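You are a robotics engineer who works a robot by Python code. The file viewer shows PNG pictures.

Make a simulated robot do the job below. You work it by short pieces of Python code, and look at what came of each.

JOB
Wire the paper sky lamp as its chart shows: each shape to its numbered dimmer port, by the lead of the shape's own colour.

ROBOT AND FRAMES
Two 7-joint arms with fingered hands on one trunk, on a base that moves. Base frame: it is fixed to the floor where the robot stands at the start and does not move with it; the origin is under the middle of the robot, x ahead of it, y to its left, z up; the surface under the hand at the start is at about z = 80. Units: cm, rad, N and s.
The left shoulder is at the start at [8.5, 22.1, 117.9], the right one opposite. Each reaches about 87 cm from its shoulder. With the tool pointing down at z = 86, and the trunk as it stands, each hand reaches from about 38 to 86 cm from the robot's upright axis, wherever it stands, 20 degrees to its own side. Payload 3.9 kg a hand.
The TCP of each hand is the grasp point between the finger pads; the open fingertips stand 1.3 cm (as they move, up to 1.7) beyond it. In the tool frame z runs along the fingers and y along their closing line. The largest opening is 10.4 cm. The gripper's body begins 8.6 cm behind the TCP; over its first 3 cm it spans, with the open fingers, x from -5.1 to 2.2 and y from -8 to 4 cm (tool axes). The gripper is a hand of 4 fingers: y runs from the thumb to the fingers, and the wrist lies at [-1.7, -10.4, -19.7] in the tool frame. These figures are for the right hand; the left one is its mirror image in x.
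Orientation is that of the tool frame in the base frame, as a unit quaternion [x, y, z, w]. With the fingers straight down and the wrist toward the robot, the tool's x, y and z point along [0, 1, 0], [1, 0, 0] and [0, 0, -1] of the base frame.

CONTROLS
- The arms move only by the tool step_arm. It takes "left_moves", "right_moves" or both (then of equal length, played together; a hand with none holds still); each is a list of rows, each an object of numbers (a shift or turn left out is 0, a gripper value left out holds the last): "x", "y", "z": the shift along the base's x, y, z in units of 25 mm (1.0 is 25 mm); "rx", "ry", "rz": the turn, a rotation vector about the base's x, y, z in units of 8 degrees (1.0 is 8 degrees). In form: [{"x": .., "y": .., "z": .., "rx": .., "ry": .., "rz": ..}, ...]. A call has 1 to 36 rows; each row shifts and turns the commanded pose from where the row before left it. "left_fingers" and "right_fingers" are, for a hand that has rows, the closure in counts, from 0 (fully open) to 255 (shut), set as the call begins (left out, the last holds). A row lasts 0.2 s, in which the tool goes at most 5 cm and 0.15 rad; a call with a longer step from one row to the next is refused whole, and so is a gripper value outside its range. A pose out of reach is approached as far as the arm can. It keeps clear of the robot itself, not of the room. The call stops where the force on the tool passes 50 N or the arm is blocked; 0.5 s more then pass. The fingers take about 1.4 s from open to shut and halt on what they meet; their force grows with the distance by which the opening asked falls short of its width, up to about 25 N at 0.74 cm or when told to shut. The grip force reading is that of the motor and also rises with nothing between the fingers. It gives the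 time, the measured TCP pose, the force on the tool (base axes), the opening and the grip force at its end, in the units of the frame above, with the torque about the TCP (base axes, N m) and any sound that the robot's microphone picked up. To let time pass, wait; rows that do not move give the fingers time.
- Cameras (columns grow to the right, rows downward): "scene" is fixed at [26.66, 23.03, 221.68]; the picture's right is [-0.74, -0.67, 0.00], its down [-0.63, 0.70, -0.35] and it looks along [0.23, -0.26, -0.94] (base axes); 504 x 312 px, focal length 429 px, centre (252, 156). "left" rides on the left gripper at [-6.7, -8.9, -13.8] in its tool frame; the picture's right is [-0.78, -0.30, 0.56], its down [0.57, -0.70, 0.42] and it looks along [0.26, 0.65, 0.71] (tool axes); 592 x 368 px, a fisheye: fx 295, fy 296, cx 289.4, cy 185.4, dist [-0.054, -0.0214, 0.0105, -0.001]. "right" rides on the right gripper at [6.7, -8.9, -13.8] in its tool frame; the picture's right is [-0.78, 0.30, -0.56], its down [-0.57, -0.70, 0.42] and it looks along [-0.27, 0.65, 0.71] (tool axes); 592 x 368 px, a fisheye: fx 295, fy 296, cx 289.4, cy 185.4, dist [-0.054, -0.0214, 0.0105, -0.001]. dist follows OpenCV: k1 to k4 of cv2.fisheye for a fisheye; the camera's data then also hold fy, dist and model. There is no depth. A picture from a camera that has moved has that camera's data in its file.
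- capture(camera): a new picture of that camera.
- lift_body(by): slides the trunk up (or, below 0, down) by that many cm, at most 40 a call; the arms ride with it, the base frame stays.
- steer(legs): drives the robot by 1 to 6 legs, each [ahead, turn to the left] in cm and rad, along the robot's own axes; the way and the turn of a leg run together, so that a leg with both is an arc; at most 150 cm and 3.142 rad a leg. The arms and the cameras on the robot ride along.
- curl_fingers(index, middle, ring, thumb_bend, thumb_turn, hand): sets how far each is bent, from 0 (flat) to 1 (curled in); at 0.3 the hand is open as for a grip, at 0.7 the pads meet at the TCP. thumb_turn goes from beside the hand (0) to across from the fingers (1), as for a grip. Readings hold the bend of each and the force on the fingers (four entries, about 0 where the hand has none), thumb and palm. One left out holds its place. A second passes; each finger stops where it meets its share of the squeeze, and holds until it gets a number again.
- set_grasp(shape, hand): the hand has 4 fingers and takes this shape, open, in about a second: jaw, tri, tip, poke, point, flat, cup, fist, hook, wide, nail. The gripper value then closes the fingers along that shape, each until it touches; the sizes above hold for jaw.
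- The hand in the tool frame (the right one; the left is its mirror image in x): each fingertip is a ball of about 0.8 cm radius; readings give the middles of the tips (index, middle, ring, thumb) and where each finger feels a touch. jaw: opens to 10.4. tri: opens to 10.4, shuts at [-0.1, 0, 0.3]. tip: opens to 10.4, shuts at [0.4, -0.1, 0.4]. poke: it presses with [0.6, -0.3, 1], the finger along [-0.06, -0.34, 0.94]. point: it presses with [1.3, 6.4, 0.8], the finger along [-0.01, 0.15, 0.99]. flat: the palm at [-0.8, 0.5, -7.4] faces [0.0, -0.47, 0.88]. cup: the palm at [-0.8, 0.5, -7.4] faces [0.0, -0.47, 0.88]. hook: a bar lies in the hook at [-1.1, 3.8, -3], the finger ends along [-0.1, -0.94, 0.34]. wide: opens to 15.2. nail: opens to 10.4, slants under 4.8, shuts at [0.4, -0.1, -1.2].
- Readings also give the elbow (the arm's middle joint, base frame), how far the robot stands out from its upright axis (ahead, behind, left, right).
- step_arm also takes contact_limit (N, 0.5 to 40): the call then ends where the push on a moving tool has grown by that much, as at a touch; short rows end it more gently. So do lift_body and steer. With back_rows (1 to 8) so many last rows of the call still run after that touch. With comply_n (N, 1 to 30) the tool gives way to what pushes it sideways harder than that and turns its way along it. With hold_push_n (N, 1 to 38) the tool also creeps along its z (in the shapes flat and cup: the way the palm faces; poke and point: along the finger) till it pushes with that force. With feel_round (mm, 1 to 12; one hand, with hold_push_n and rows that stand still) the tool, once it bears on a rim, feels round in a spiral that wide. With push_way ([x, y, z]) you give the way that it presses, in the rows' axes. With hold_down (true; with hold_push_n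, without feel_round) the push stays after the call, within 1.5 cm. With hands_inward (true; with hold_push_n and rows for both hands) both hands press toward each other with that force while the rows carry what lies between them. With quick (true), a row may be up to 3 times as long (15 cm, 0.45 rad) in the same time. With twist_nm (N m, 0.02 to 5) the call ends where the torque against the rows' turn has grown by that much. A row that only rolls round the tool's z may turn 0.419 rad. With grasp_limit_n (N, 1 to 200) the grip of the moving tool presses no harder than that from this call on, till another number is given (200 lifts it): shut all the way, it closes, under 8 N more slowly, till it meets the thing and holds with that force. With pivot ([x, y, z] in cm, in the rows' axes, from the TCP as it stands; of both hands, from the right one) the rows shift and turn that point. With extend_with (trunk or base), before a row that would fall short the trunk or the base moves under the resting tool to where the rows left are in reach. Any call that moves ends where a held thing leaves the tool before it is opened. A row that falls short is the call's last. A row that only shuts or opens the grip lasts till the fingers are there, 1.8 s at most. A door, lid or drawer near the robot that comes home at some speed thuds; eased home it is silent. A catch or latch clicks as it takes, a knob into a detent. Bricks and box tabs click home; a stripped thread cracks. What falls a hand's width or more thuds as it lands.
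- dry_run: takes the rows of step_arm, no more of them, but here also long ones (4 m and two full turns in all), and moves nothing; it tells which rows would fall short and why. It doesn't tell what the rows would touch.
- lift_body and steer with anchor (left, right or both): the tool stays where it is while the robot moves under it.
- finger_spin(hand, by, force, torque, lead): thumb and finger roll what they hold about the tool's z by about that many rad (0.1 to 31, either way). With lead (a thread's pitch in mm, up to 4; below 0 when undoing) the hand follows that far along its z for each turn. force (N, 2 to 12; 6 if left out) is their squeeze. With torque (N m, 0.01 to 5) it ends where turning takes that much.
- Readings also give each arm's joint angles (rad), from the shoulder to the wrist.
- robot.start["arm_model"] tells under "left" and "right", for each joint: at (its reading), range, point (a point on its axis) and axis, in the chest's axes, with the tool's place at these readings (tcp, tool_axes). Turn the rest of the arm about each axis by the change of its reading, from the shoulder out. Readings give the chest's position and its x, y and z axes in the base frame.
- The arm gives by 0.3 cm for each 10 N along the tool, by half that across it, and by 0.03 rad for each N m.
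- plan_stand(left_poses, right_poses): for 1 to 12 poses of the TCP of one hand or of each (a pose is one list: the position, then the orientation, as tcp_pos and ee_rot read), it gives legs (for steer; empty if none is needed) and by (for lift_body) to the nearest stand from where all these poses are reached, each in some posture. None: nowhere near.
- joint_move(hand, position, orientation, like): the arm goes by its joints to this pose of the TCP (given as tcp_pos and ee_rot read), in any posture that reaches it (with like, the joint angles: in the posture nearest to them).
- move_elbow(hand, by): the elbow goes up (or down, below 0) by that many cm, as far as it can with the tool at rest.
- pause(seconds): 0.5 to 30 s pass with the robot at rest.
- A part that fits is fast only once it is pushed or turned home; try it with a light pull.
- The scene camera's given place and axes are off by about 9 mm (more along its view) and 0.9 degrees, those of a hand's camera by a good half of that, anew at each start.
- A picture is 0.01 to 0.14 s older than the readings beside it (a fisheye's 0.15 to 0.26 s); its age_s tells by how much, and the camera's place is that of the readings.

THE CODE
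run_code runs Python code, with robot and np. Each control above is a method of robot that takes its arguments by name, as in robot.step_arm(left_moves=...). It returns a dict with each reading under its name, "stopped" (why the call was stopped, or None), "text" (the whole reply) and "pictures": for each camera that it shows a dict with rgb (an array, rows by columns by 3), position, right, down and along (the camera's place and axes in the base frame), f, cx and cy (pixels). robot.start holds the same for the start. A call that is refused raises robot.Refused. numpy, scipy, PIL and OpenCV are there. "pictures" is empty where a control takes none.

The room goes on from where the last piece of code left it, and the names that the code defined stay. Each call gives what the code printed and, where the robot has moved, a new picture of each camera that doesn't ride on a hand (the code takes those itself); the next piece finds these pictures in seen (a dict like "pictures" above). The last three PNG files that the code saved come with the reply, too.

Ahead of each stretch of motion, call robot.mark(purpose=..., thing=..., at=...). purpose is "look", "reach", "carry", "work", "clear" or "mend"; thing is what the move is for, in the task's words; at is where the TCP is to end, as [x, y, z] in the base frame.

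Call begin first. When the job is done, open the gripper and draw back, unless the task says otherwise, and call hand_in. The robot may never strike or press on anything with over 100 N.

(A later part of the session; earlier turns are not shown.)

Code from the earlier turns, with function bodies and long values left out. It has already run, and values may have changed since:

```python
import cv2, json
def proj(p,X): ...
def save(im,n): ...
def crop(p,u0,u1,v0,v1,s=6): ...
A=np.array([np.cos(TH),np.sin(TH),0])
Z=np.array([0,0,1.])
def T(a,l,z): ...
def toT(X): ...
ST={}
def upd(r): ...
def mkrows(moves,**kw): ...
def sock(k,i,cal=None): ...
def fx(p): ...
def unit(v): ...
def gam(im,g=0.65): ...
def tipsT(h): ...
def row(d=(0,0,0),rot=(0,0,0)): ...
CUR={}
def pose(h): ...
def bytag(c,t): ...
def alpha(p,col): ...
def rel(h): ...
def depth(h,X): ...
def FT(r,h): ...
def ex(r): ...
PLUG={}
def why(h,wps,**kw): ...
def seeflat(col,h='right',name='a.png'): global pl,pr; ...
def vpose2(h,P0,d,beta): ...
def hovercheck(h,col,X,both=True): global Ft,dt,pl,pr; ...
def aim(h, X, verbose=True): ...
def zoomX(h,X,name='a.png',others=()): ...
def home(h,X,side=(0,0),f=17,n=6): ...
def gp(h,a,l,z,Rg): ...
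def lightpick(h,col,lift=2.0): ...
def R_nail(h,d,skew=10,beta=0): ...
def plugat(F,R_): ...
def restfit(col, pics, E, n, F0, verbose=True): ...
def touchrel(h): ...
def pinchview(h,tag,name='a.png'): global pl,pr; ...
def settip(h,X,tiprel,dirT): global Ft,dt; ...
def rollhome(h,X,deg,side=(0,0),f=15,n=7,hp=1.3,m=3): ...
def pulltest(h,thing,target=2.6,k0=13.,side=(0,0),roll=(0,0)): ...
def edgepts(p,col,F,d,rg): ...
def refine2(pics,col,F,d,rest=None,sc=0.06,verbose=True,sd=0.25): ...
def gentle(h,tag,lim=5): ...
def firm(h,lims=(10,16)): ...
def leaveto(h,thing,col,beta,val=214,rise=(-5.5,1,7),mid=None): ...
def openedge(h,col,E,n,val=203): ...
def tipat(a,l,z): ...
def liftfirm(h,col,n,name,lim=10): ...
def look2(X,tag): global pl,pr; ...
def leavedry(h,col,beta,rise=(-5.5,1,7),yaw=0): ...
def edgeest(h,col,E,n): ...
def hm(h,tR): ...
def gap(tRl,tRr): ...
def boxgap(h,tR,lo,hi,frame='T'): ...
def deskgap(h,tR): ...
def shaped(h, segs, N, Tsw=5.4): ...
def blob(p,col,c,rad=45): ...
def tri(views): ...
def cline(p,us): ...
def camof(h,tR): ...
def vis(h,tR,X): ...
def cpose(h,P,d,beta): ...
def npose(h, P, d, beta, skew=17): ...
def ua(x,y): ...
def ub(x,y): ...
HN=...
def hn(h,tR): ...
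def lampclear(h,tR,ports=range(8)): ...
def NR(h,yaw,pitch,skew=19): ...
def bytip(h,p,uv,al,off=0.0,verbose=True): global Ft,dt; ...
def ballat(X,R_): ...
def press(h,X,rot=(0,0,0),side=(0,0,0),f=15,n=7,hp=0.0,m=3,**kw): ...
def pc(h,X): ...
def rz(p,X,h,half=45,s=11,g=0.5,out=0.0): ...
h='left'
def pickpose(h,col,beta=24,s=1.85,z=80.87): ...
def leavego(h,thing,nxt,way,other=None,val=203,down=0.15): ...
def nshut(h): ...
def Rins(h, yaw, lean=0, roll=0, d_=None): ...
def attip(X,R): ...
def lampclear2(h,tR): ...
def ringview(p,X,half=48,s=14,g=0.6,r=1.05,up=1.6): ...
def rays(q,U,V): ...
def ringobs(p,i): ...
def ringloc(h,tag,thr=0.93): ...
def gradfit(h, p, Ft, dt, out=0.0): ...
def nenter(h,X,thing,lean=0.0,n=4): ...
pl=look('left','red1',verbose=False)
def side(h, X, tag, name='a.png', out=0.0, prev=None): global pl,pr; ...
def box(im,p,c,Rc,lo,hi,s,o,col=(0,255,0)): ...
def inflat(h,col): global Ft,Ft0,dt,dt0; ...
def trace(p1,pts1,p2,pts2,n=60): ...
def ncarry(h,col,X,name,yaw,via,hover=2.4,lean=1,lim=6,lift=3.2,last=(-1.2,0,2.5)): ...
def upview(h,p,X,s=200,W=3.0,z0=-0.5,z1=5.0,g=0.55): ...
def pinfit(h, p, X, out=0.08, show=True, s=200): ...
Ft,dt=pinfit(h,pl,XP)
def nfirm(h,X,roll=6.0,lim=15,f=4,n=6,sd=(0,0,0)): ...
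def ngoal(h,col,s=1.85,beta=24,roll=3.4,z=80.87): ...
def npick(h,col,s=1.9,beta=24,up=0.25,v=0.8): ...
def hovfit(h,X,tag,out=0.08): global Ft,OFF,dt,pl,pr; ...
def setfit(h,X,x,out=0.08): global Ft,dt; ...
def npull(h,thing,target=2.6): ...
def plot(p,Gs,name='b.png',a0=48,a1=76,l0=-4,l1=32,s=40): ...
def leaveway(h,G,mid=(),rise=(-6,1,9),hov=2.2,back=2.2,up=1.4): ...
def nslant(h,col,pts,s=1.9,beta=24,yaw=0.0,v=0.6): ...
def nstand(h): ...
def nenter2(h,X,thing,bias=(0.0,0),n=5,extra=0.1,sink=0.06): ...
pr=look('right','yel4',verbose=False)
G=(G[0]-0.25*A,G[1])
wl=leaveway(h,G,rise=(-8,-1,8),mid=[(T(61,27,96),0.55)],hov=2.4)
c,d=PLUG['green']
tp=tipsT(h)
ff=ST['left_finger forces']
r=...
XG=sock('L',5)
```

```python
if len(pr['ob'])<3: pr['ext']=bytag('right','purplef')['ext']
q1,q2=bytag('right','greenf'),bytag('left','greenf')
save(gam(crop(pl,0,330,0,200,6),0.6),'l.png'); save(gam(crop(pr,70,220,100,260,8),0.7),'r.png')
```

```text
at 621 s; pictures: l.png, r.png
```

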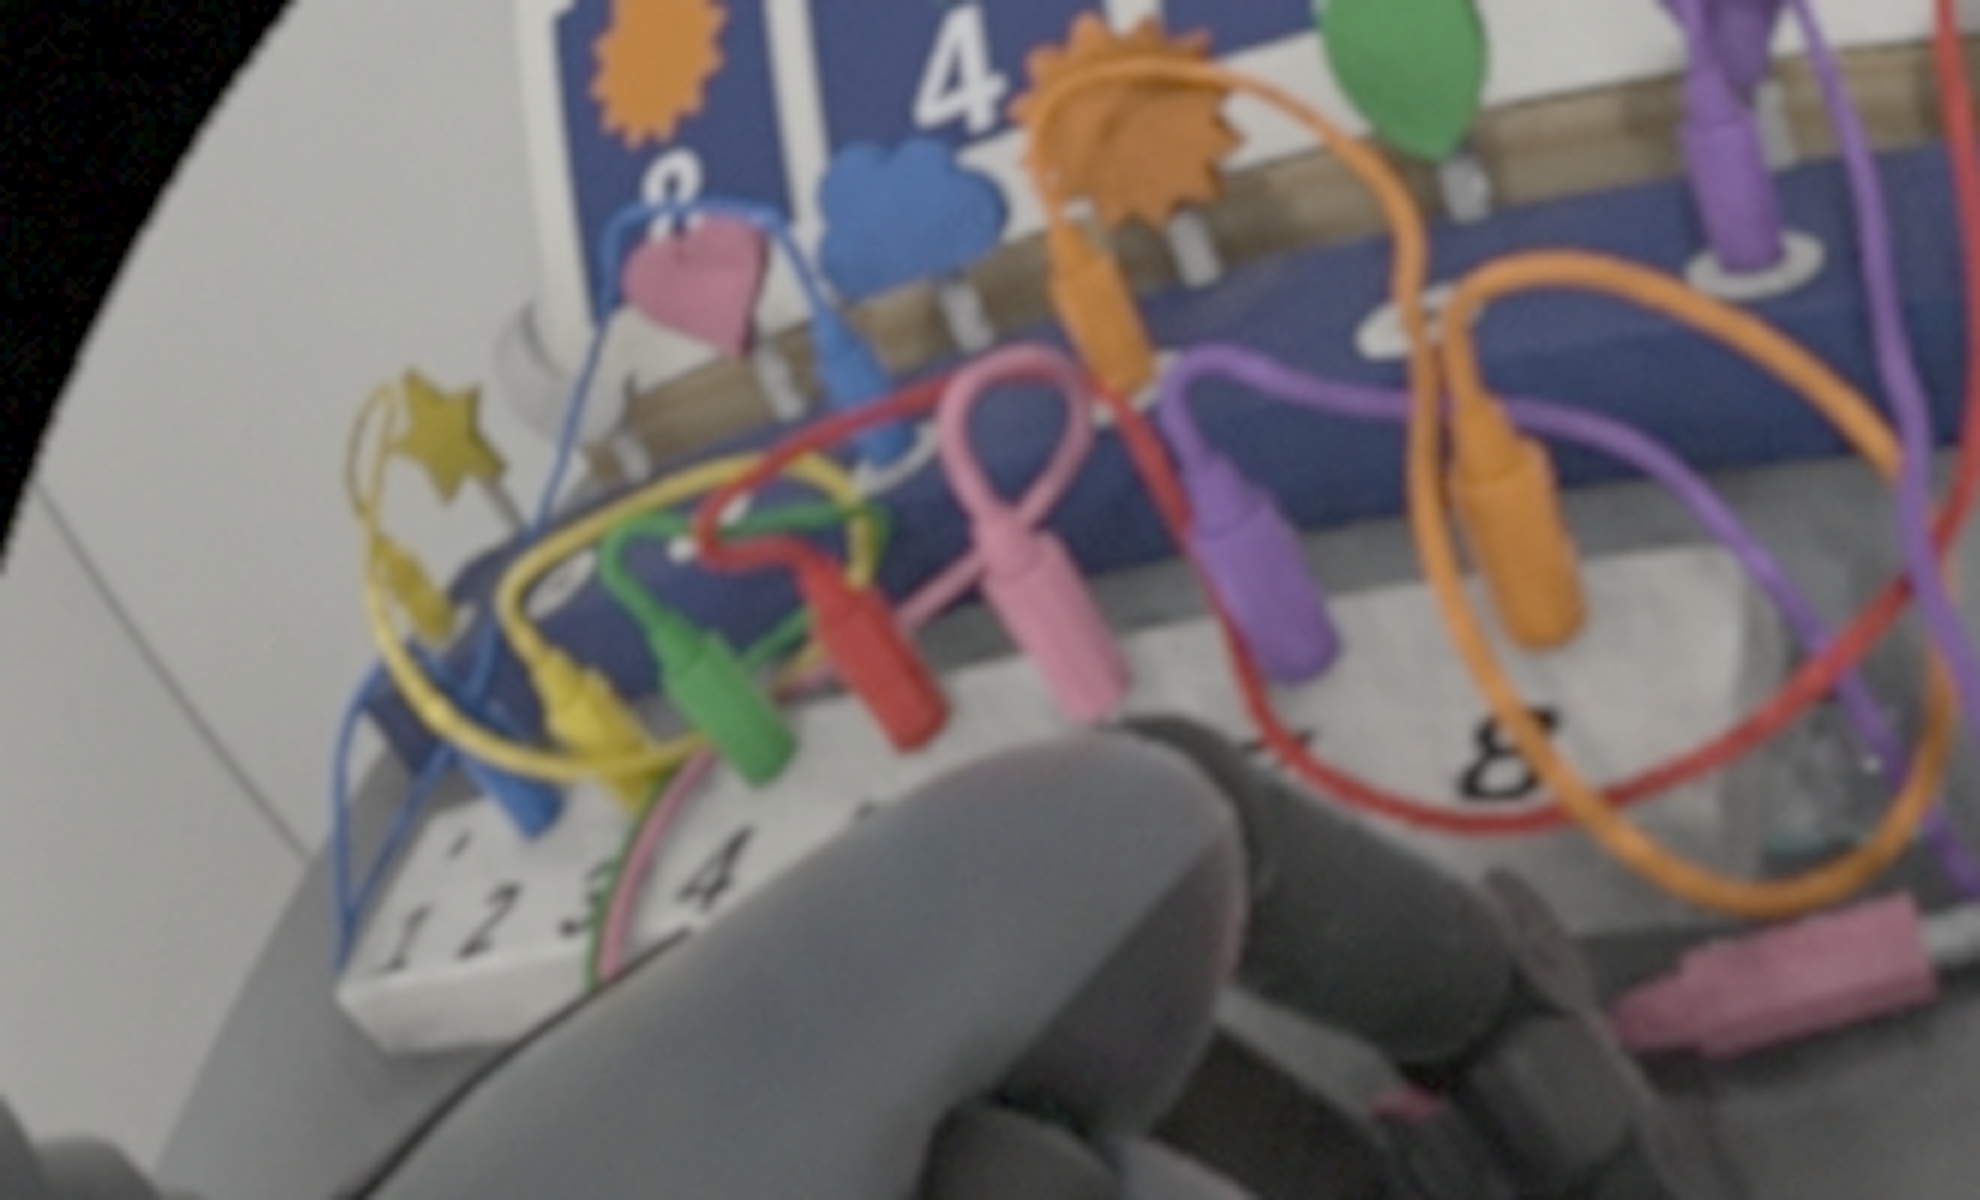

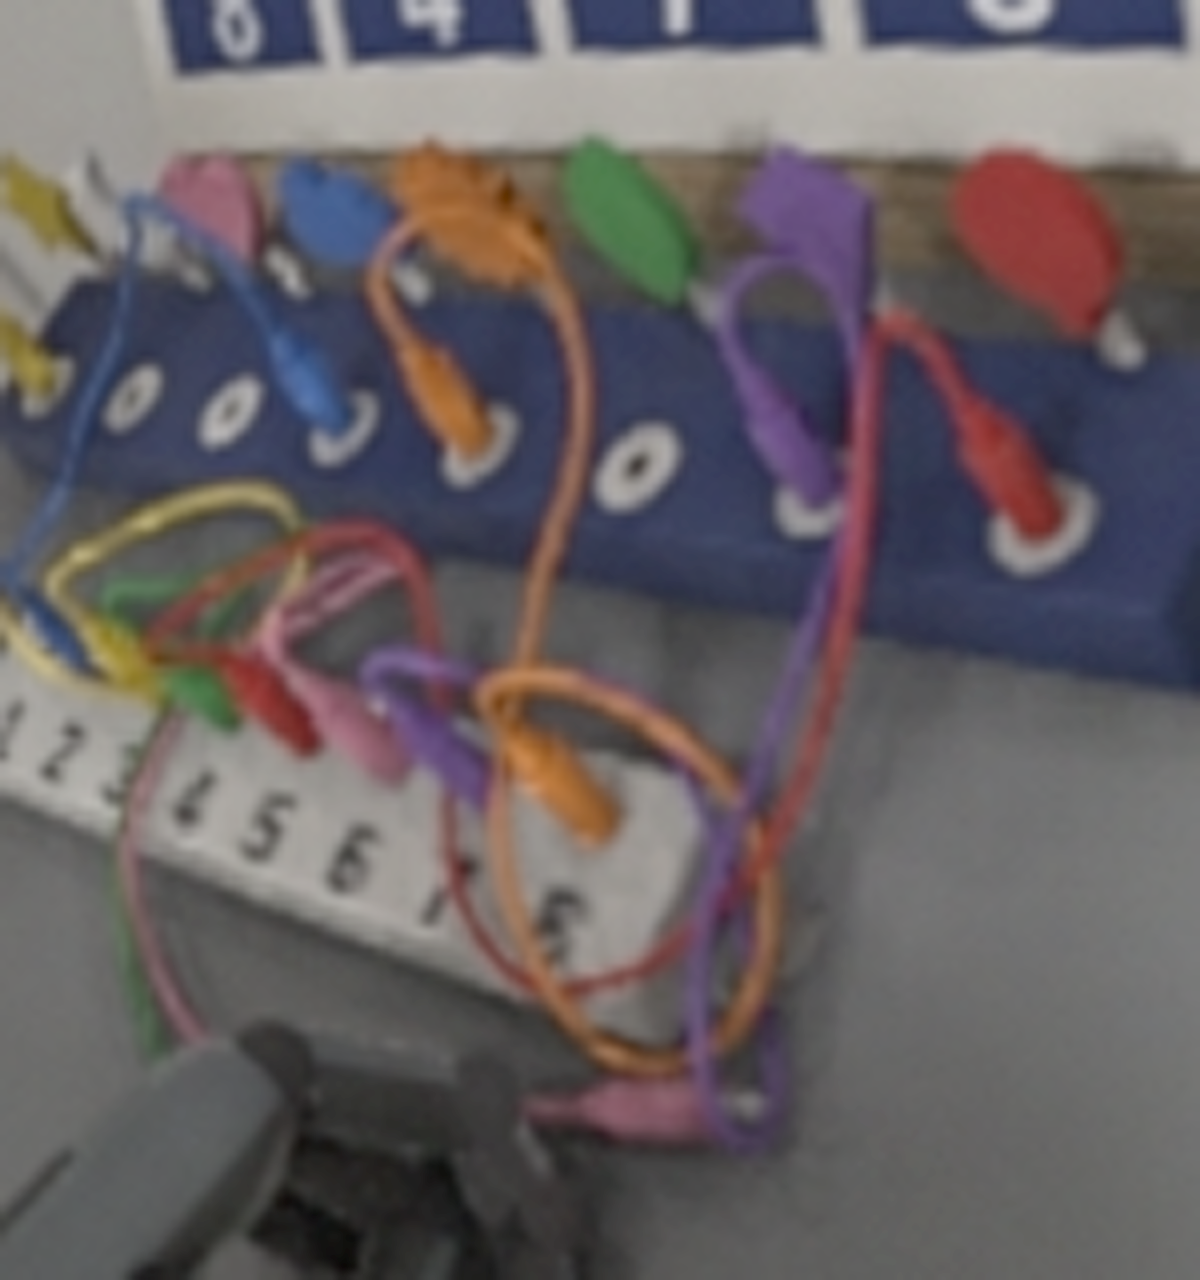

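```python
def L_(pts,s,o): return np.array(pts,float)/s+o-0.5+0.5/s
pr_g,pl_g=pr,pl; print(len(pl['ob']),len(pr['ob']))
OC=trace(pr,L_([(412,345),(378,280),(400,228),(460,205),(530,250),(580,370),(570,490),(535,620),(500,790),(515,930),(580,1040),(660,1065)],8,(70,100)),pl,L_([(1062,230),(1040,140),(1075,85),(1160,68),(1290,105),(1400,200),(1422,400),(1450,600),(1560,790),(1680,885),(1790,900)],6,(0,0)))
print(toT(OC[::4]).round(1))
BC=trace(pr,L_([(280,335),(225,250),(140,203),(122,290),(80,430),(45,530),(5,590)],8,(70,100)),pl,L_([(820,310),(780,225),(700,205),(615,225),(590,350),(540,530),(480,680)],6,(0,0)))
print(toT(BC[::5]).round(1))
```

```text
0 3
[[79.2 20.9 86.4]
 [79.7 20.9 88.2]
 [81.3 20.1 88.6]
 [81.7 18.5 87.7]
 [81.1 16.9 86.9]
 [79.7 15.5 86.2]
 [78.  14.4 85.7]
 [76.3 13.8 85.3]
 [74.5 13.3 85.3]
 [72.8 13.  85.1]
 [71.2 12.5 84.9]
 [69.7 12.2 84.5]
 [68.7 11.8 83.9]
 [67.8 11.2 83.3]
 [67.1 10.5 82.8]
 [66.7  9.8 82. ]
 [66.6  9.  81.7]]
[[79.1 26.3 86.6]
 [79.7 26.6 87.5]
 [79.7 26.9 88.7]
 [80.2 28.5 89.6]
 [80.2 30.1 90.2]
 [79.7 31.  90. ]
 [80.9 33.6 88.6]
 [79.7 33.6 87.6]
 [78.5 33.7 86.8]
 [79.6 36.7 85.2]
 [80.3 39.6 83.7]
 [79.1 40.1 83. ]
 [77.8 40.6 82.4]
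 [75.5 37.7 83.4]
 [73.3 34.5 84.8]
 [71.3 31.7 86.1]]
at 621 s; pictures: none, as the robot has not moved
```

```python
r=ncarry(h,'green',XG+T(-2.2,0.6,0),'leaf',-9,[(T(62,14.5,91),0.3),(T(68,18,96.5),0.7),(T(75,16.3,95.5),0.97)],lean=6,lim=7,last=(-0.4,0,2.5))
if r: hovfit(h,XG,'greh')
```

```text
[60.7  9.1 84.2] low 84.7 cam [52.9  4.5 99.5]
[62.  14.5 91. ] low 91.0 cam [ 48.4   9.9 101.5]
[68.  18.  96.5] low 95.5 cam [50.4 19.4 98.6]
[75.  16.3 95.5] low 91.8 cam [59.1 24.1 93.8]
[77.7 15.3 90.8] low 86.9 cam [62.2 23.8 88.9]
[78.1 15.3 88.3] low 84.4 cam [62.6 23.8 86.4]
23
('F', [-1.1, -0.0, -1.0], 'mean', [0.1, 0.4, -0.4]) [3.4, 0.0, 0.1, 0.1, 2.8, 0.0] [[-0.79, 0.73, -1.11], [1.16, -0.23, -5.3], [2.97, -0.64, -6.07], [-0.04, -1.29, -1.33]] [[-0.41, 0.3, -0.82], None, None, [-0.14, -0.82, -0.8]] ['stops so far: 1']
ring 4 [-2.06  4.38] 0.219
ring 5 [ 2.44 -1.75] 0.562
ring 6 [2.69 1.38] 0.659
ring 7 [ 1.88 -4.44] 0.696
true - reading [-0.14 -0.18 -0.12]
pinfit [ 0.01  -0.137 -0.022]
tip [-2.15  0.55  2.13] dir [-0.095  0.042 -0.995]
pinch behind front 1.92, axis offset along closing 0.01, outward 0.24, angle to closing 0.7, alpha 67.9
at 626 s; pictures: scene, a.png, b.png
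```

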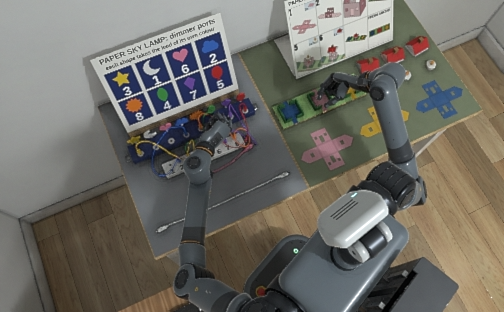

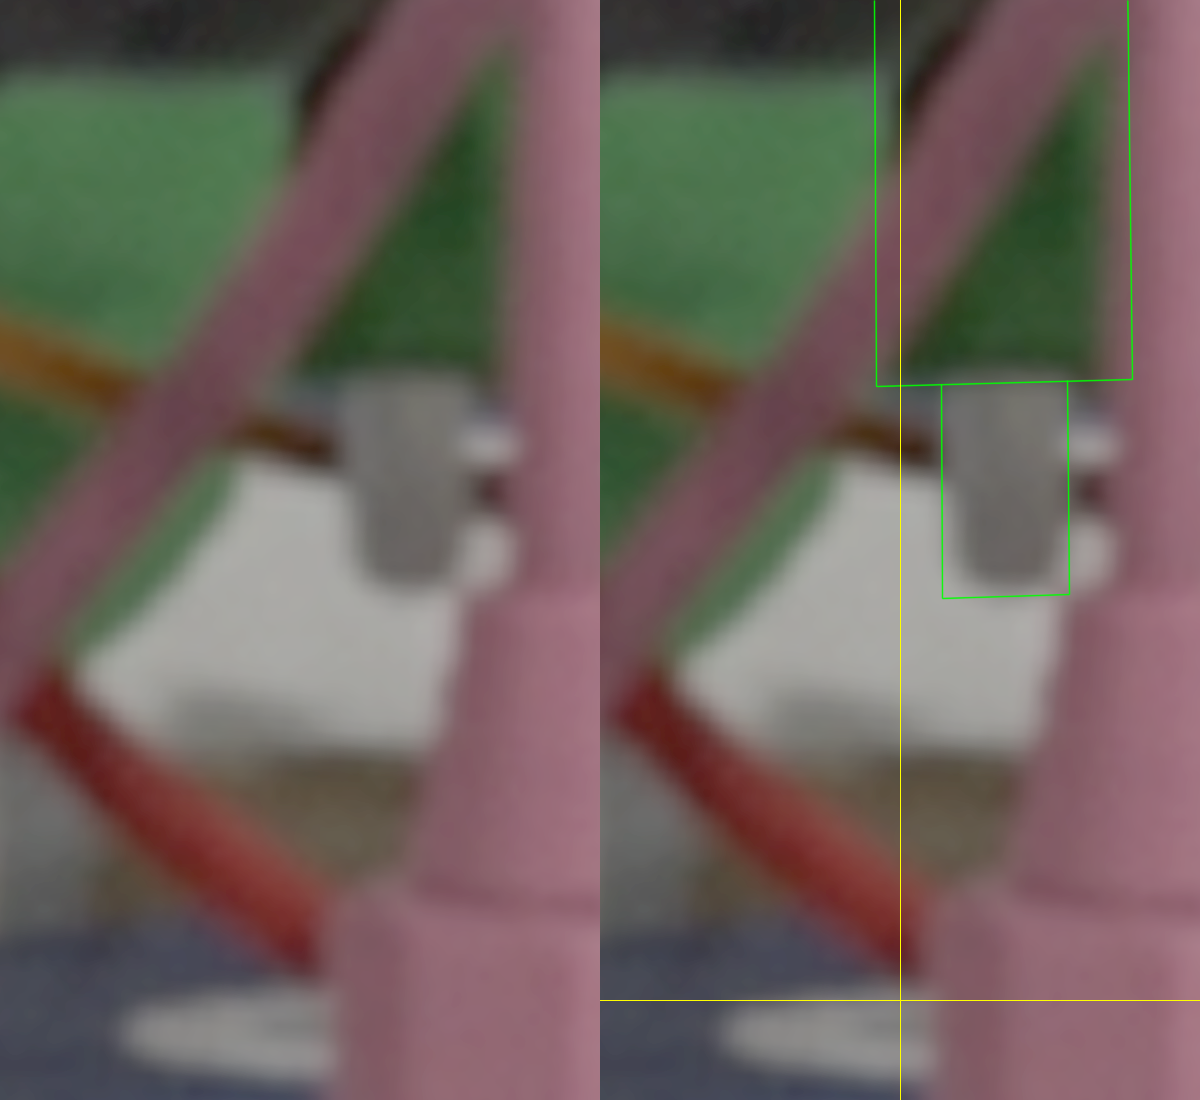

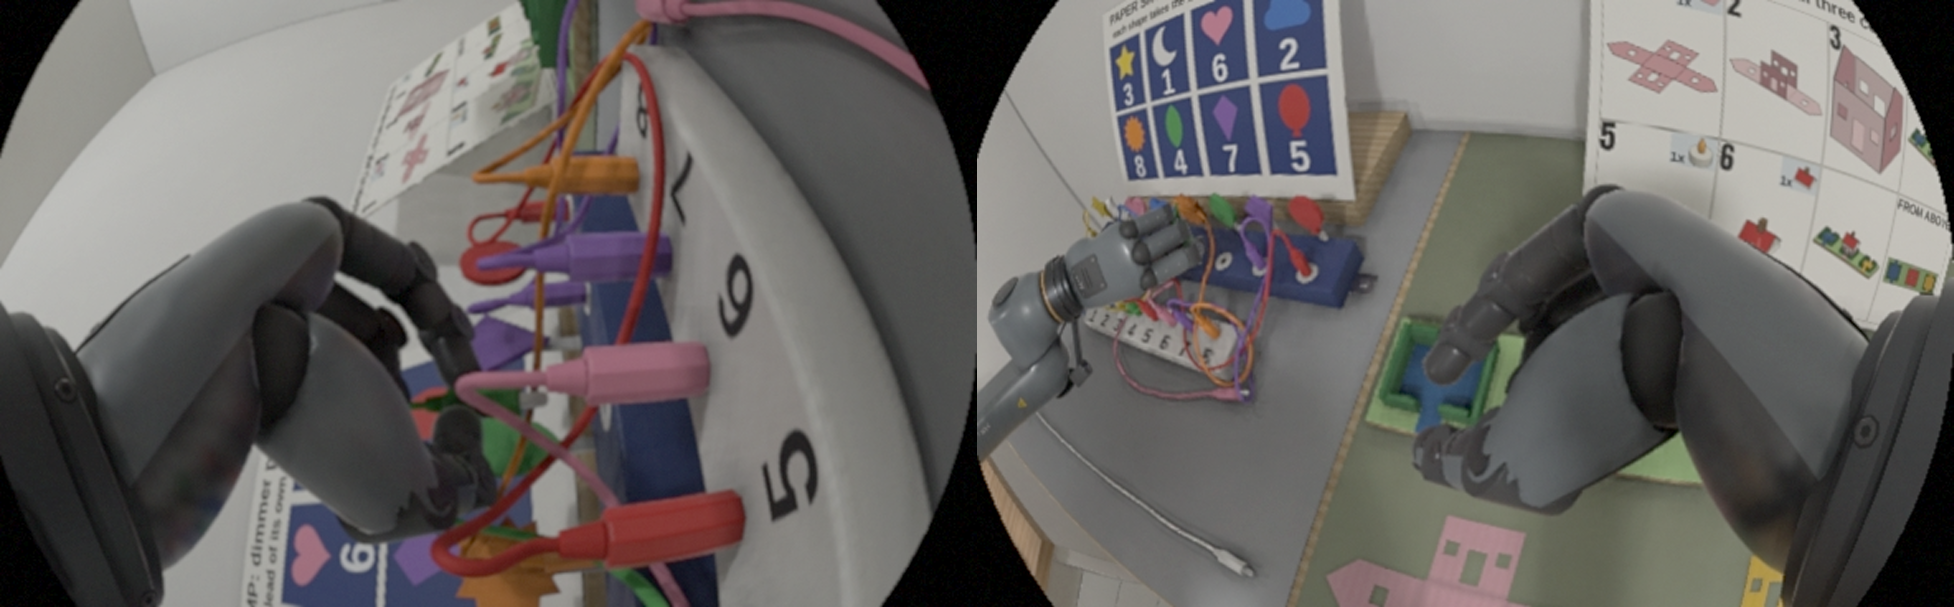

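```python
DCOL={1:'blue',2:'yellow',3:'green',4:'red',5:'pink',6:'purple',7:'orange'}
def plugobs(p,i,kind='D',col=None):
    # azimuth of a seated plug's body, from its two side edges
    X=sock(kind,i); q=fx(p); v=unit((X-q['position'])*[1,1,0]); rt=np.cross(v,Z); al=alpha(p,col or DCOL[i])
    xs=np.arange(-1.2,1.201,0.02); zs=np.arange(0.4,2.3,0.1); uv=proj(q,X+xs[None,:,None]*rt+zs[:,None,None]*Z).astype(np.float32)
    if uv.min()<2 or uv[...,0].max()>589 or uv[...,1].max()>365: return None
    im=cv2.remap(p['rgb'].astype(np.float32),uv[...,0],uv[...,1],cv2.INTER_CUBIC); a=cv2.remap(al,uv[...,0],uv[...,1],cv2.INTER_LINEAR)
    g=np.median(np.linalg.norm(np.gradient(im,axis=1),axis=2),0); a=np.median(a,0); da=np.interp(xs+0.1,xs,a)-np.interp(xs-0.1,xs,a)
    sl=g*np.clip(da,0,0.3)*(xs<-0.15); sr=g*np.clip(-da,0,0.3)*(xs>0.15); 
    def cen(s): w=np.clip(s-0.6*s.max(),0,None)*(abs(xs-xs[s.argmax()])<0.12); return w@xs/max(w.sum(),1e-9)
    l_,r_=cen(sl),cen(sr); return (l_+r_)/2,r_-l_,rt,np.linalg.norm(X-q['position'])
def shiftcam(h,p,sh):
    Rc=np.c_[p['right'],p['down'],p['along']]; p['ext']=p['ext']+np.r_[Rc.T@sh,0,0,0]; t,R=p['est']; p['est']=(t+sh,R); CUR[h]=(ST['time_s'],p['est'])
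M=[];b=[]
for i in (4,5,6,7):
    o=plugobs(pl,i)
    if o: print(i,np.round(o[0],3),np.round(o[1],2),toT(o[2]).round(2),round(o[3],1)); M.append(-toT(o[2])[:2]); b.append(o[0])
q=fx(pl); v=unit((XG-q['position'])*[1,1,0]); rt=np.cross(v,Z); M.append(-toT(rt)[:2]); b.append(0.18)
x=np.linalg.lstsq(np.array(M),np.array(b),rcond=None)[0]; print(x.round(2),(np.array(M)@x-b).round(2))
```

```text
5 0.199 1.27 [-0.49 -0.87  0.  ] 10.9
6 0.217 1.27 [-0.69 -0.73  0.  ] 12.8
7 0.315 1.17 [-0.8 -0.6  0. ] 15.2
[0.35 0.02] [-0.01  0.04 -0.02 -0.01]
at 626 s; pictures: none, as the robot has not moved
```

```python
shiftcam(h,pl,T(0.33,0.03,0.175)); OFF=pose(h)[0]-np.array(ST['left_tcp_pos']); print(toT(OFF).round(2))
setfit(h,XG,(-0.02,-0.10,-0.028),out=0.15); rel(h)
def nenter2(h,X,thing,bias=(0.0,0),n=5,extra=0.1,sink=0.06,via=()):
    t,R=pose(h); d=R@dt; G=attip(X+0.2*Z+T(*bias,0),R); p=pl if h=='left' else pr; v=unit((X-fx(p)['position'])*[1,1,0])
    back=v*((d@v)*2.5-extra)
    robot.mark(purpose='work',thing=thing,at=(G[0]-1.1*Z+back).round(1).tolist())
    a=mkrows({h:[attip(X+T(*w),R) for w in via]+[(G[0]+0.5*Z,G[1]),G]},v=0.45,w=0.06,smooth=0.5)[h+'_moves']
    r=upd(robot.step_arm(**{h+'_moves':a+[row(T(0,0,-0.15))]*n+[row(back/2-sink/2*Z)]*2+[row()]},contact_limit=2.5,back_rows=3))
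    print('rows',len(a),'enter',depth(h,X)+toT(OFF).round(2),'back',toT(back).round(2),FT(r,h),r[h+'_finger forces'],r[h+'_fingertips'][0],r[h+'_fingertips'][3],ex(r)); return r
r=nenter2(h,XG,'green lead plug into the leaf socket',via=[(-1.55,0.55,0.9)],bias=(-0.04,0))
v,rt=side(h,XG,'gre1'); print('pc.v %.2f'%(pc(h,XG)@toT(v)))
```

```text
[ 0.19 -0.15  0.06]
tip [-1.76  0.55  2.33] dir [-0.093  0.046 -0.995]
pinch behind front 1.89, axis offset along closing 0.05, outward 0.29, angle to closing 0.4, alpha 67.8
rows 10 enter [-0.36  0.24 -0.12] back [-0.32  0.16  0.  ] ('F', [1.0, -1.0, 2.4], 'mean', None) [6.5, 0.0, 0.1, 0.1, 5.4, 0.0] [-0.79, 0.73, -1.11] [0.0, -1.24, -1.25] ['a touch in row 15; it went on from row 16', 'stops so far: 1']
view [ 0.88 -0.47  0.  ] right [-0.47 -0.88  0.  ] cam z 83.97 pc [-0.33  0.15  2.74] tips [-0.79, 0.73, -1.11] [0.0, -1.24, -1.25]
pc.v -0.36
at 631 s; pictures: scene, a.png
```

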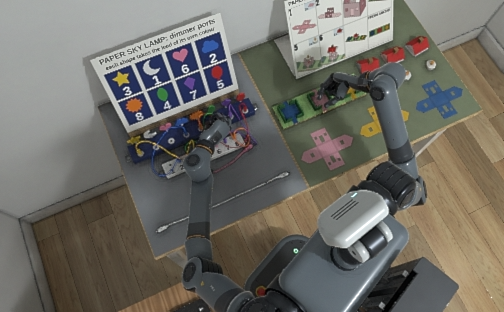

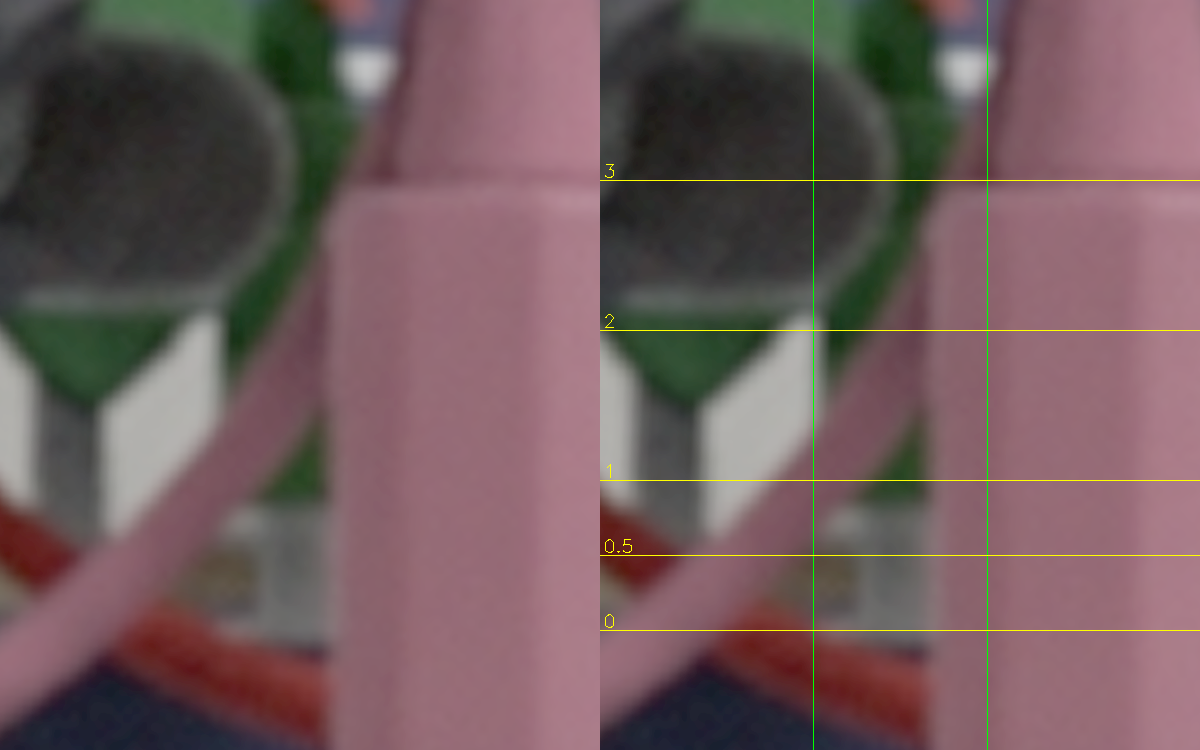

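```python
r=press(h,XG,rot=np.cross(Z,rt)*-1.5,side=0.15*v,f=5,hp=-0.15,n=6,m=3,left_fingers=255,grasp_limit_n=11)
v,rt=side(h,XG,'gre2'); print('pc.v %.2f'%(pc(h,XG)@toT(v)))
```

```text
press [-0.35  0.19 -0.31] F(T) [ 0.4 -0.3  3.6] [ 0.4 -0.6  4.4] [10.0, 0.0, 0.0, 0.0, 9.2, 0.0] []
view [ 0.88 -0.48  0.  ] right [-0.48 -0.88  0.  ] cam z 83.78 pc [-0.1   0.    2.65] tips [-0.79, 0.73, -1.11] [0.08, -1.2, -1.28]
pc.v -0.09
at 632 s; pictures: scene, a.png
```

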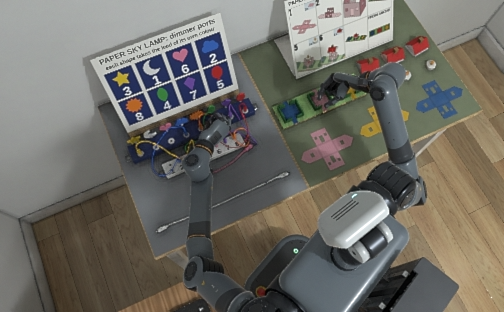

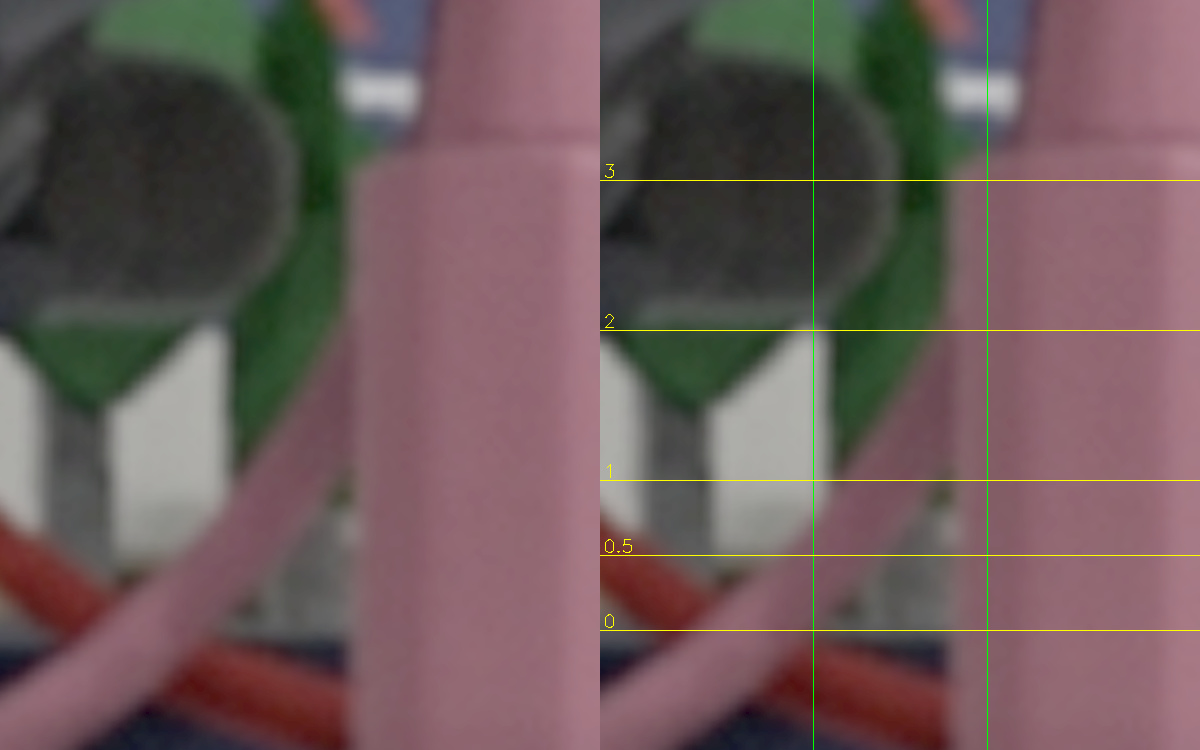

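```python
r=press(h,XG,rot=np.cross(Z,rt)*-2.5,side=-0.05*v,f=13,hp=-0.15,n=12,m=4,left_fingers=255,grasp_limit_n=15)
print(toT(np.array(ST['left_wrist_torque'])).round(2))
v,rt=side(h,XG,'gre3'); print('pc.v %.2f'%(pc(h,XG)@toT(v)))
```

```text
press [-0.49  0.22 -1.13] F(T) [ 2.  -0.5 11.4] [ 2.6 -1.  12.2] [15.1, 0.0, 0.1, 0.0, 14.4, 0.1] []
[0.14 0.3  0.01]
view [ 0.88 -0.47  0.  ] right [-0.47 -0.88  0.  ] cam z 82.95 pc [-0.19  0.16  1.98] tips [-0.76, 0.7, -1.15] [0.28, -1.07, -1.4]
pc.v -0.24
at 635 s; pictures: scene, a.png
```

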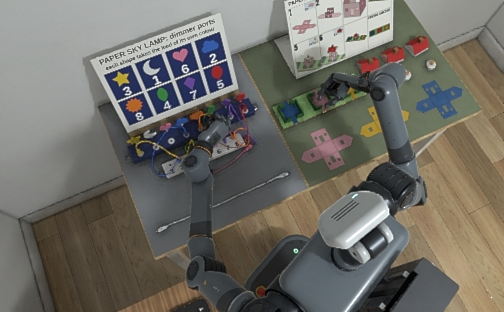

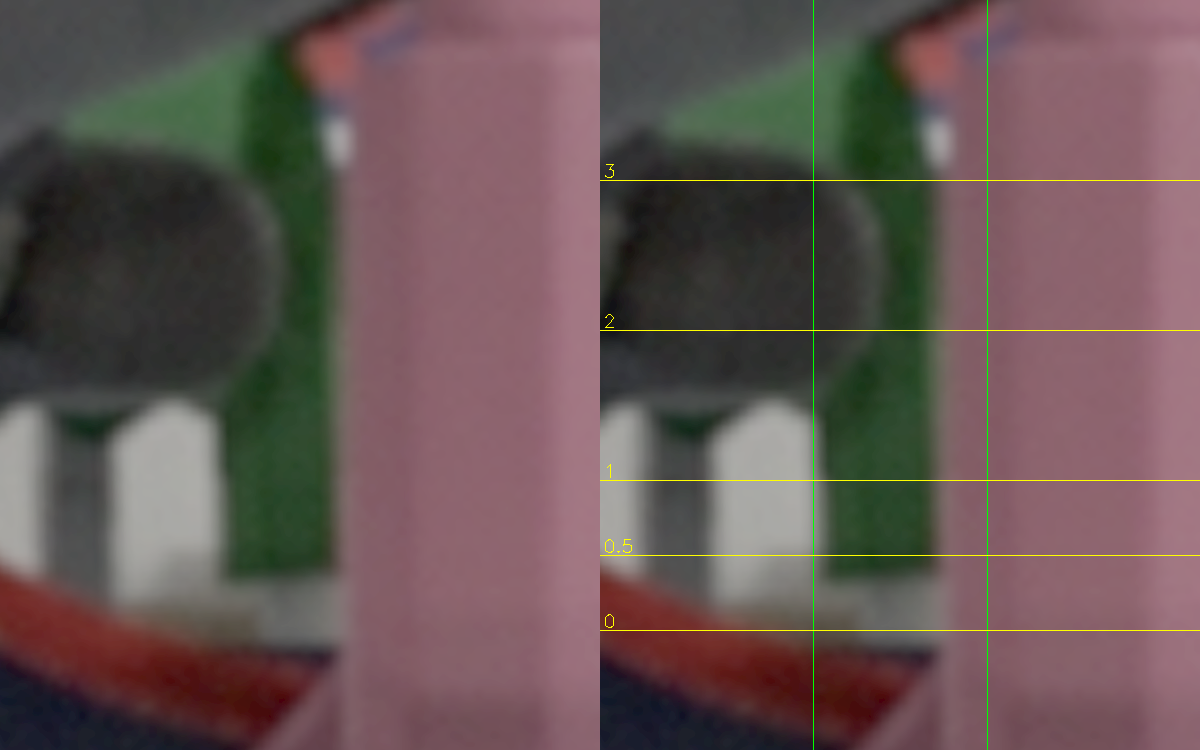

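```python
r=press(h,XG,rot=np.cross(Z,rt)*1.3+np.cross(Z,v)*1.0,side=0.12*v,f=14,hp=-0.3,n=9,m=4)
print(toT(np.array(ST['left_wrist_torque'])).round(2))
v,rt=side(h,XG,'gre4'); print('pc.v %.2f'%(pc(h,XG)@toT(v)))
```

```text
press [-0.35  0.19 -1.41] F(T) [ 0.2 -0.1 12.1] [ 0.1  0.3 13.7] [15.3, 0.0, 0.0, 0.0, 14.6, 0.1] ['heard: snap']
[ 0.18  0.39 -0.01]
view [ 0.88 -0.48  0.  ] right [-0.48 -0.88  0.  ] cam z 83.00 pc [-0.03  0.03  1.7 ] tips [-0.76, 0.7, -1.15] [0.28, -1.07, -1.4]
pc.v -0.04
at 637 s; pictures: scene, a.png
```

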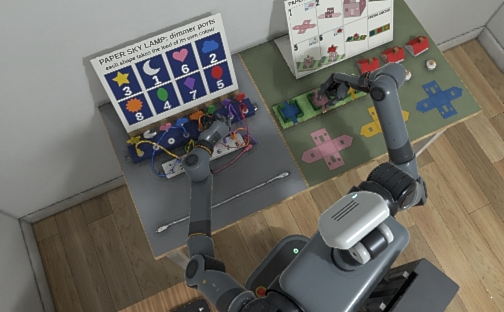

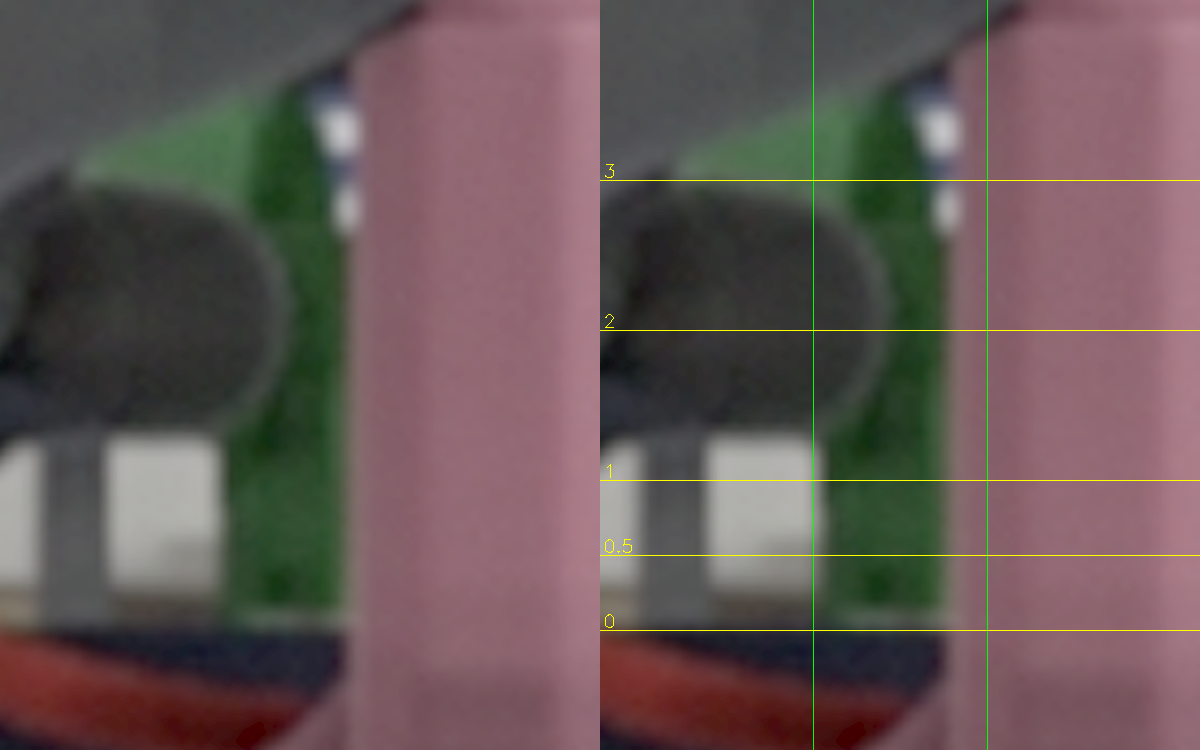

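```python
def strip(p,X,s=130,W=2.4,z0=-0.8,z1=3.0):
    im=upview(h,p,X,s,W,z0,z1)[0]; im=gam(im,0.55).copy(); cv2.line(im,(0,int(z1*s)),(20,int(z1*s)),(255,255,0),1); return im
ims=[]
for tag in ('gre4','ora5','yel4'):
    p=bytag('left',tag); ims.append(np.concatenate([strip(p,sock('L',i)) for i in (0,3,4,5,6,7)],1))
save(np.concatenate(ims,0),'a.png')
save(cv2.resize(gam(pl['rgb']),None,fx=2.5,fy=2.5,interpolation=cv2.INTER_CUBIC),'l.png')
```

```text
at 637 s; pictures: a.png, l.png
```

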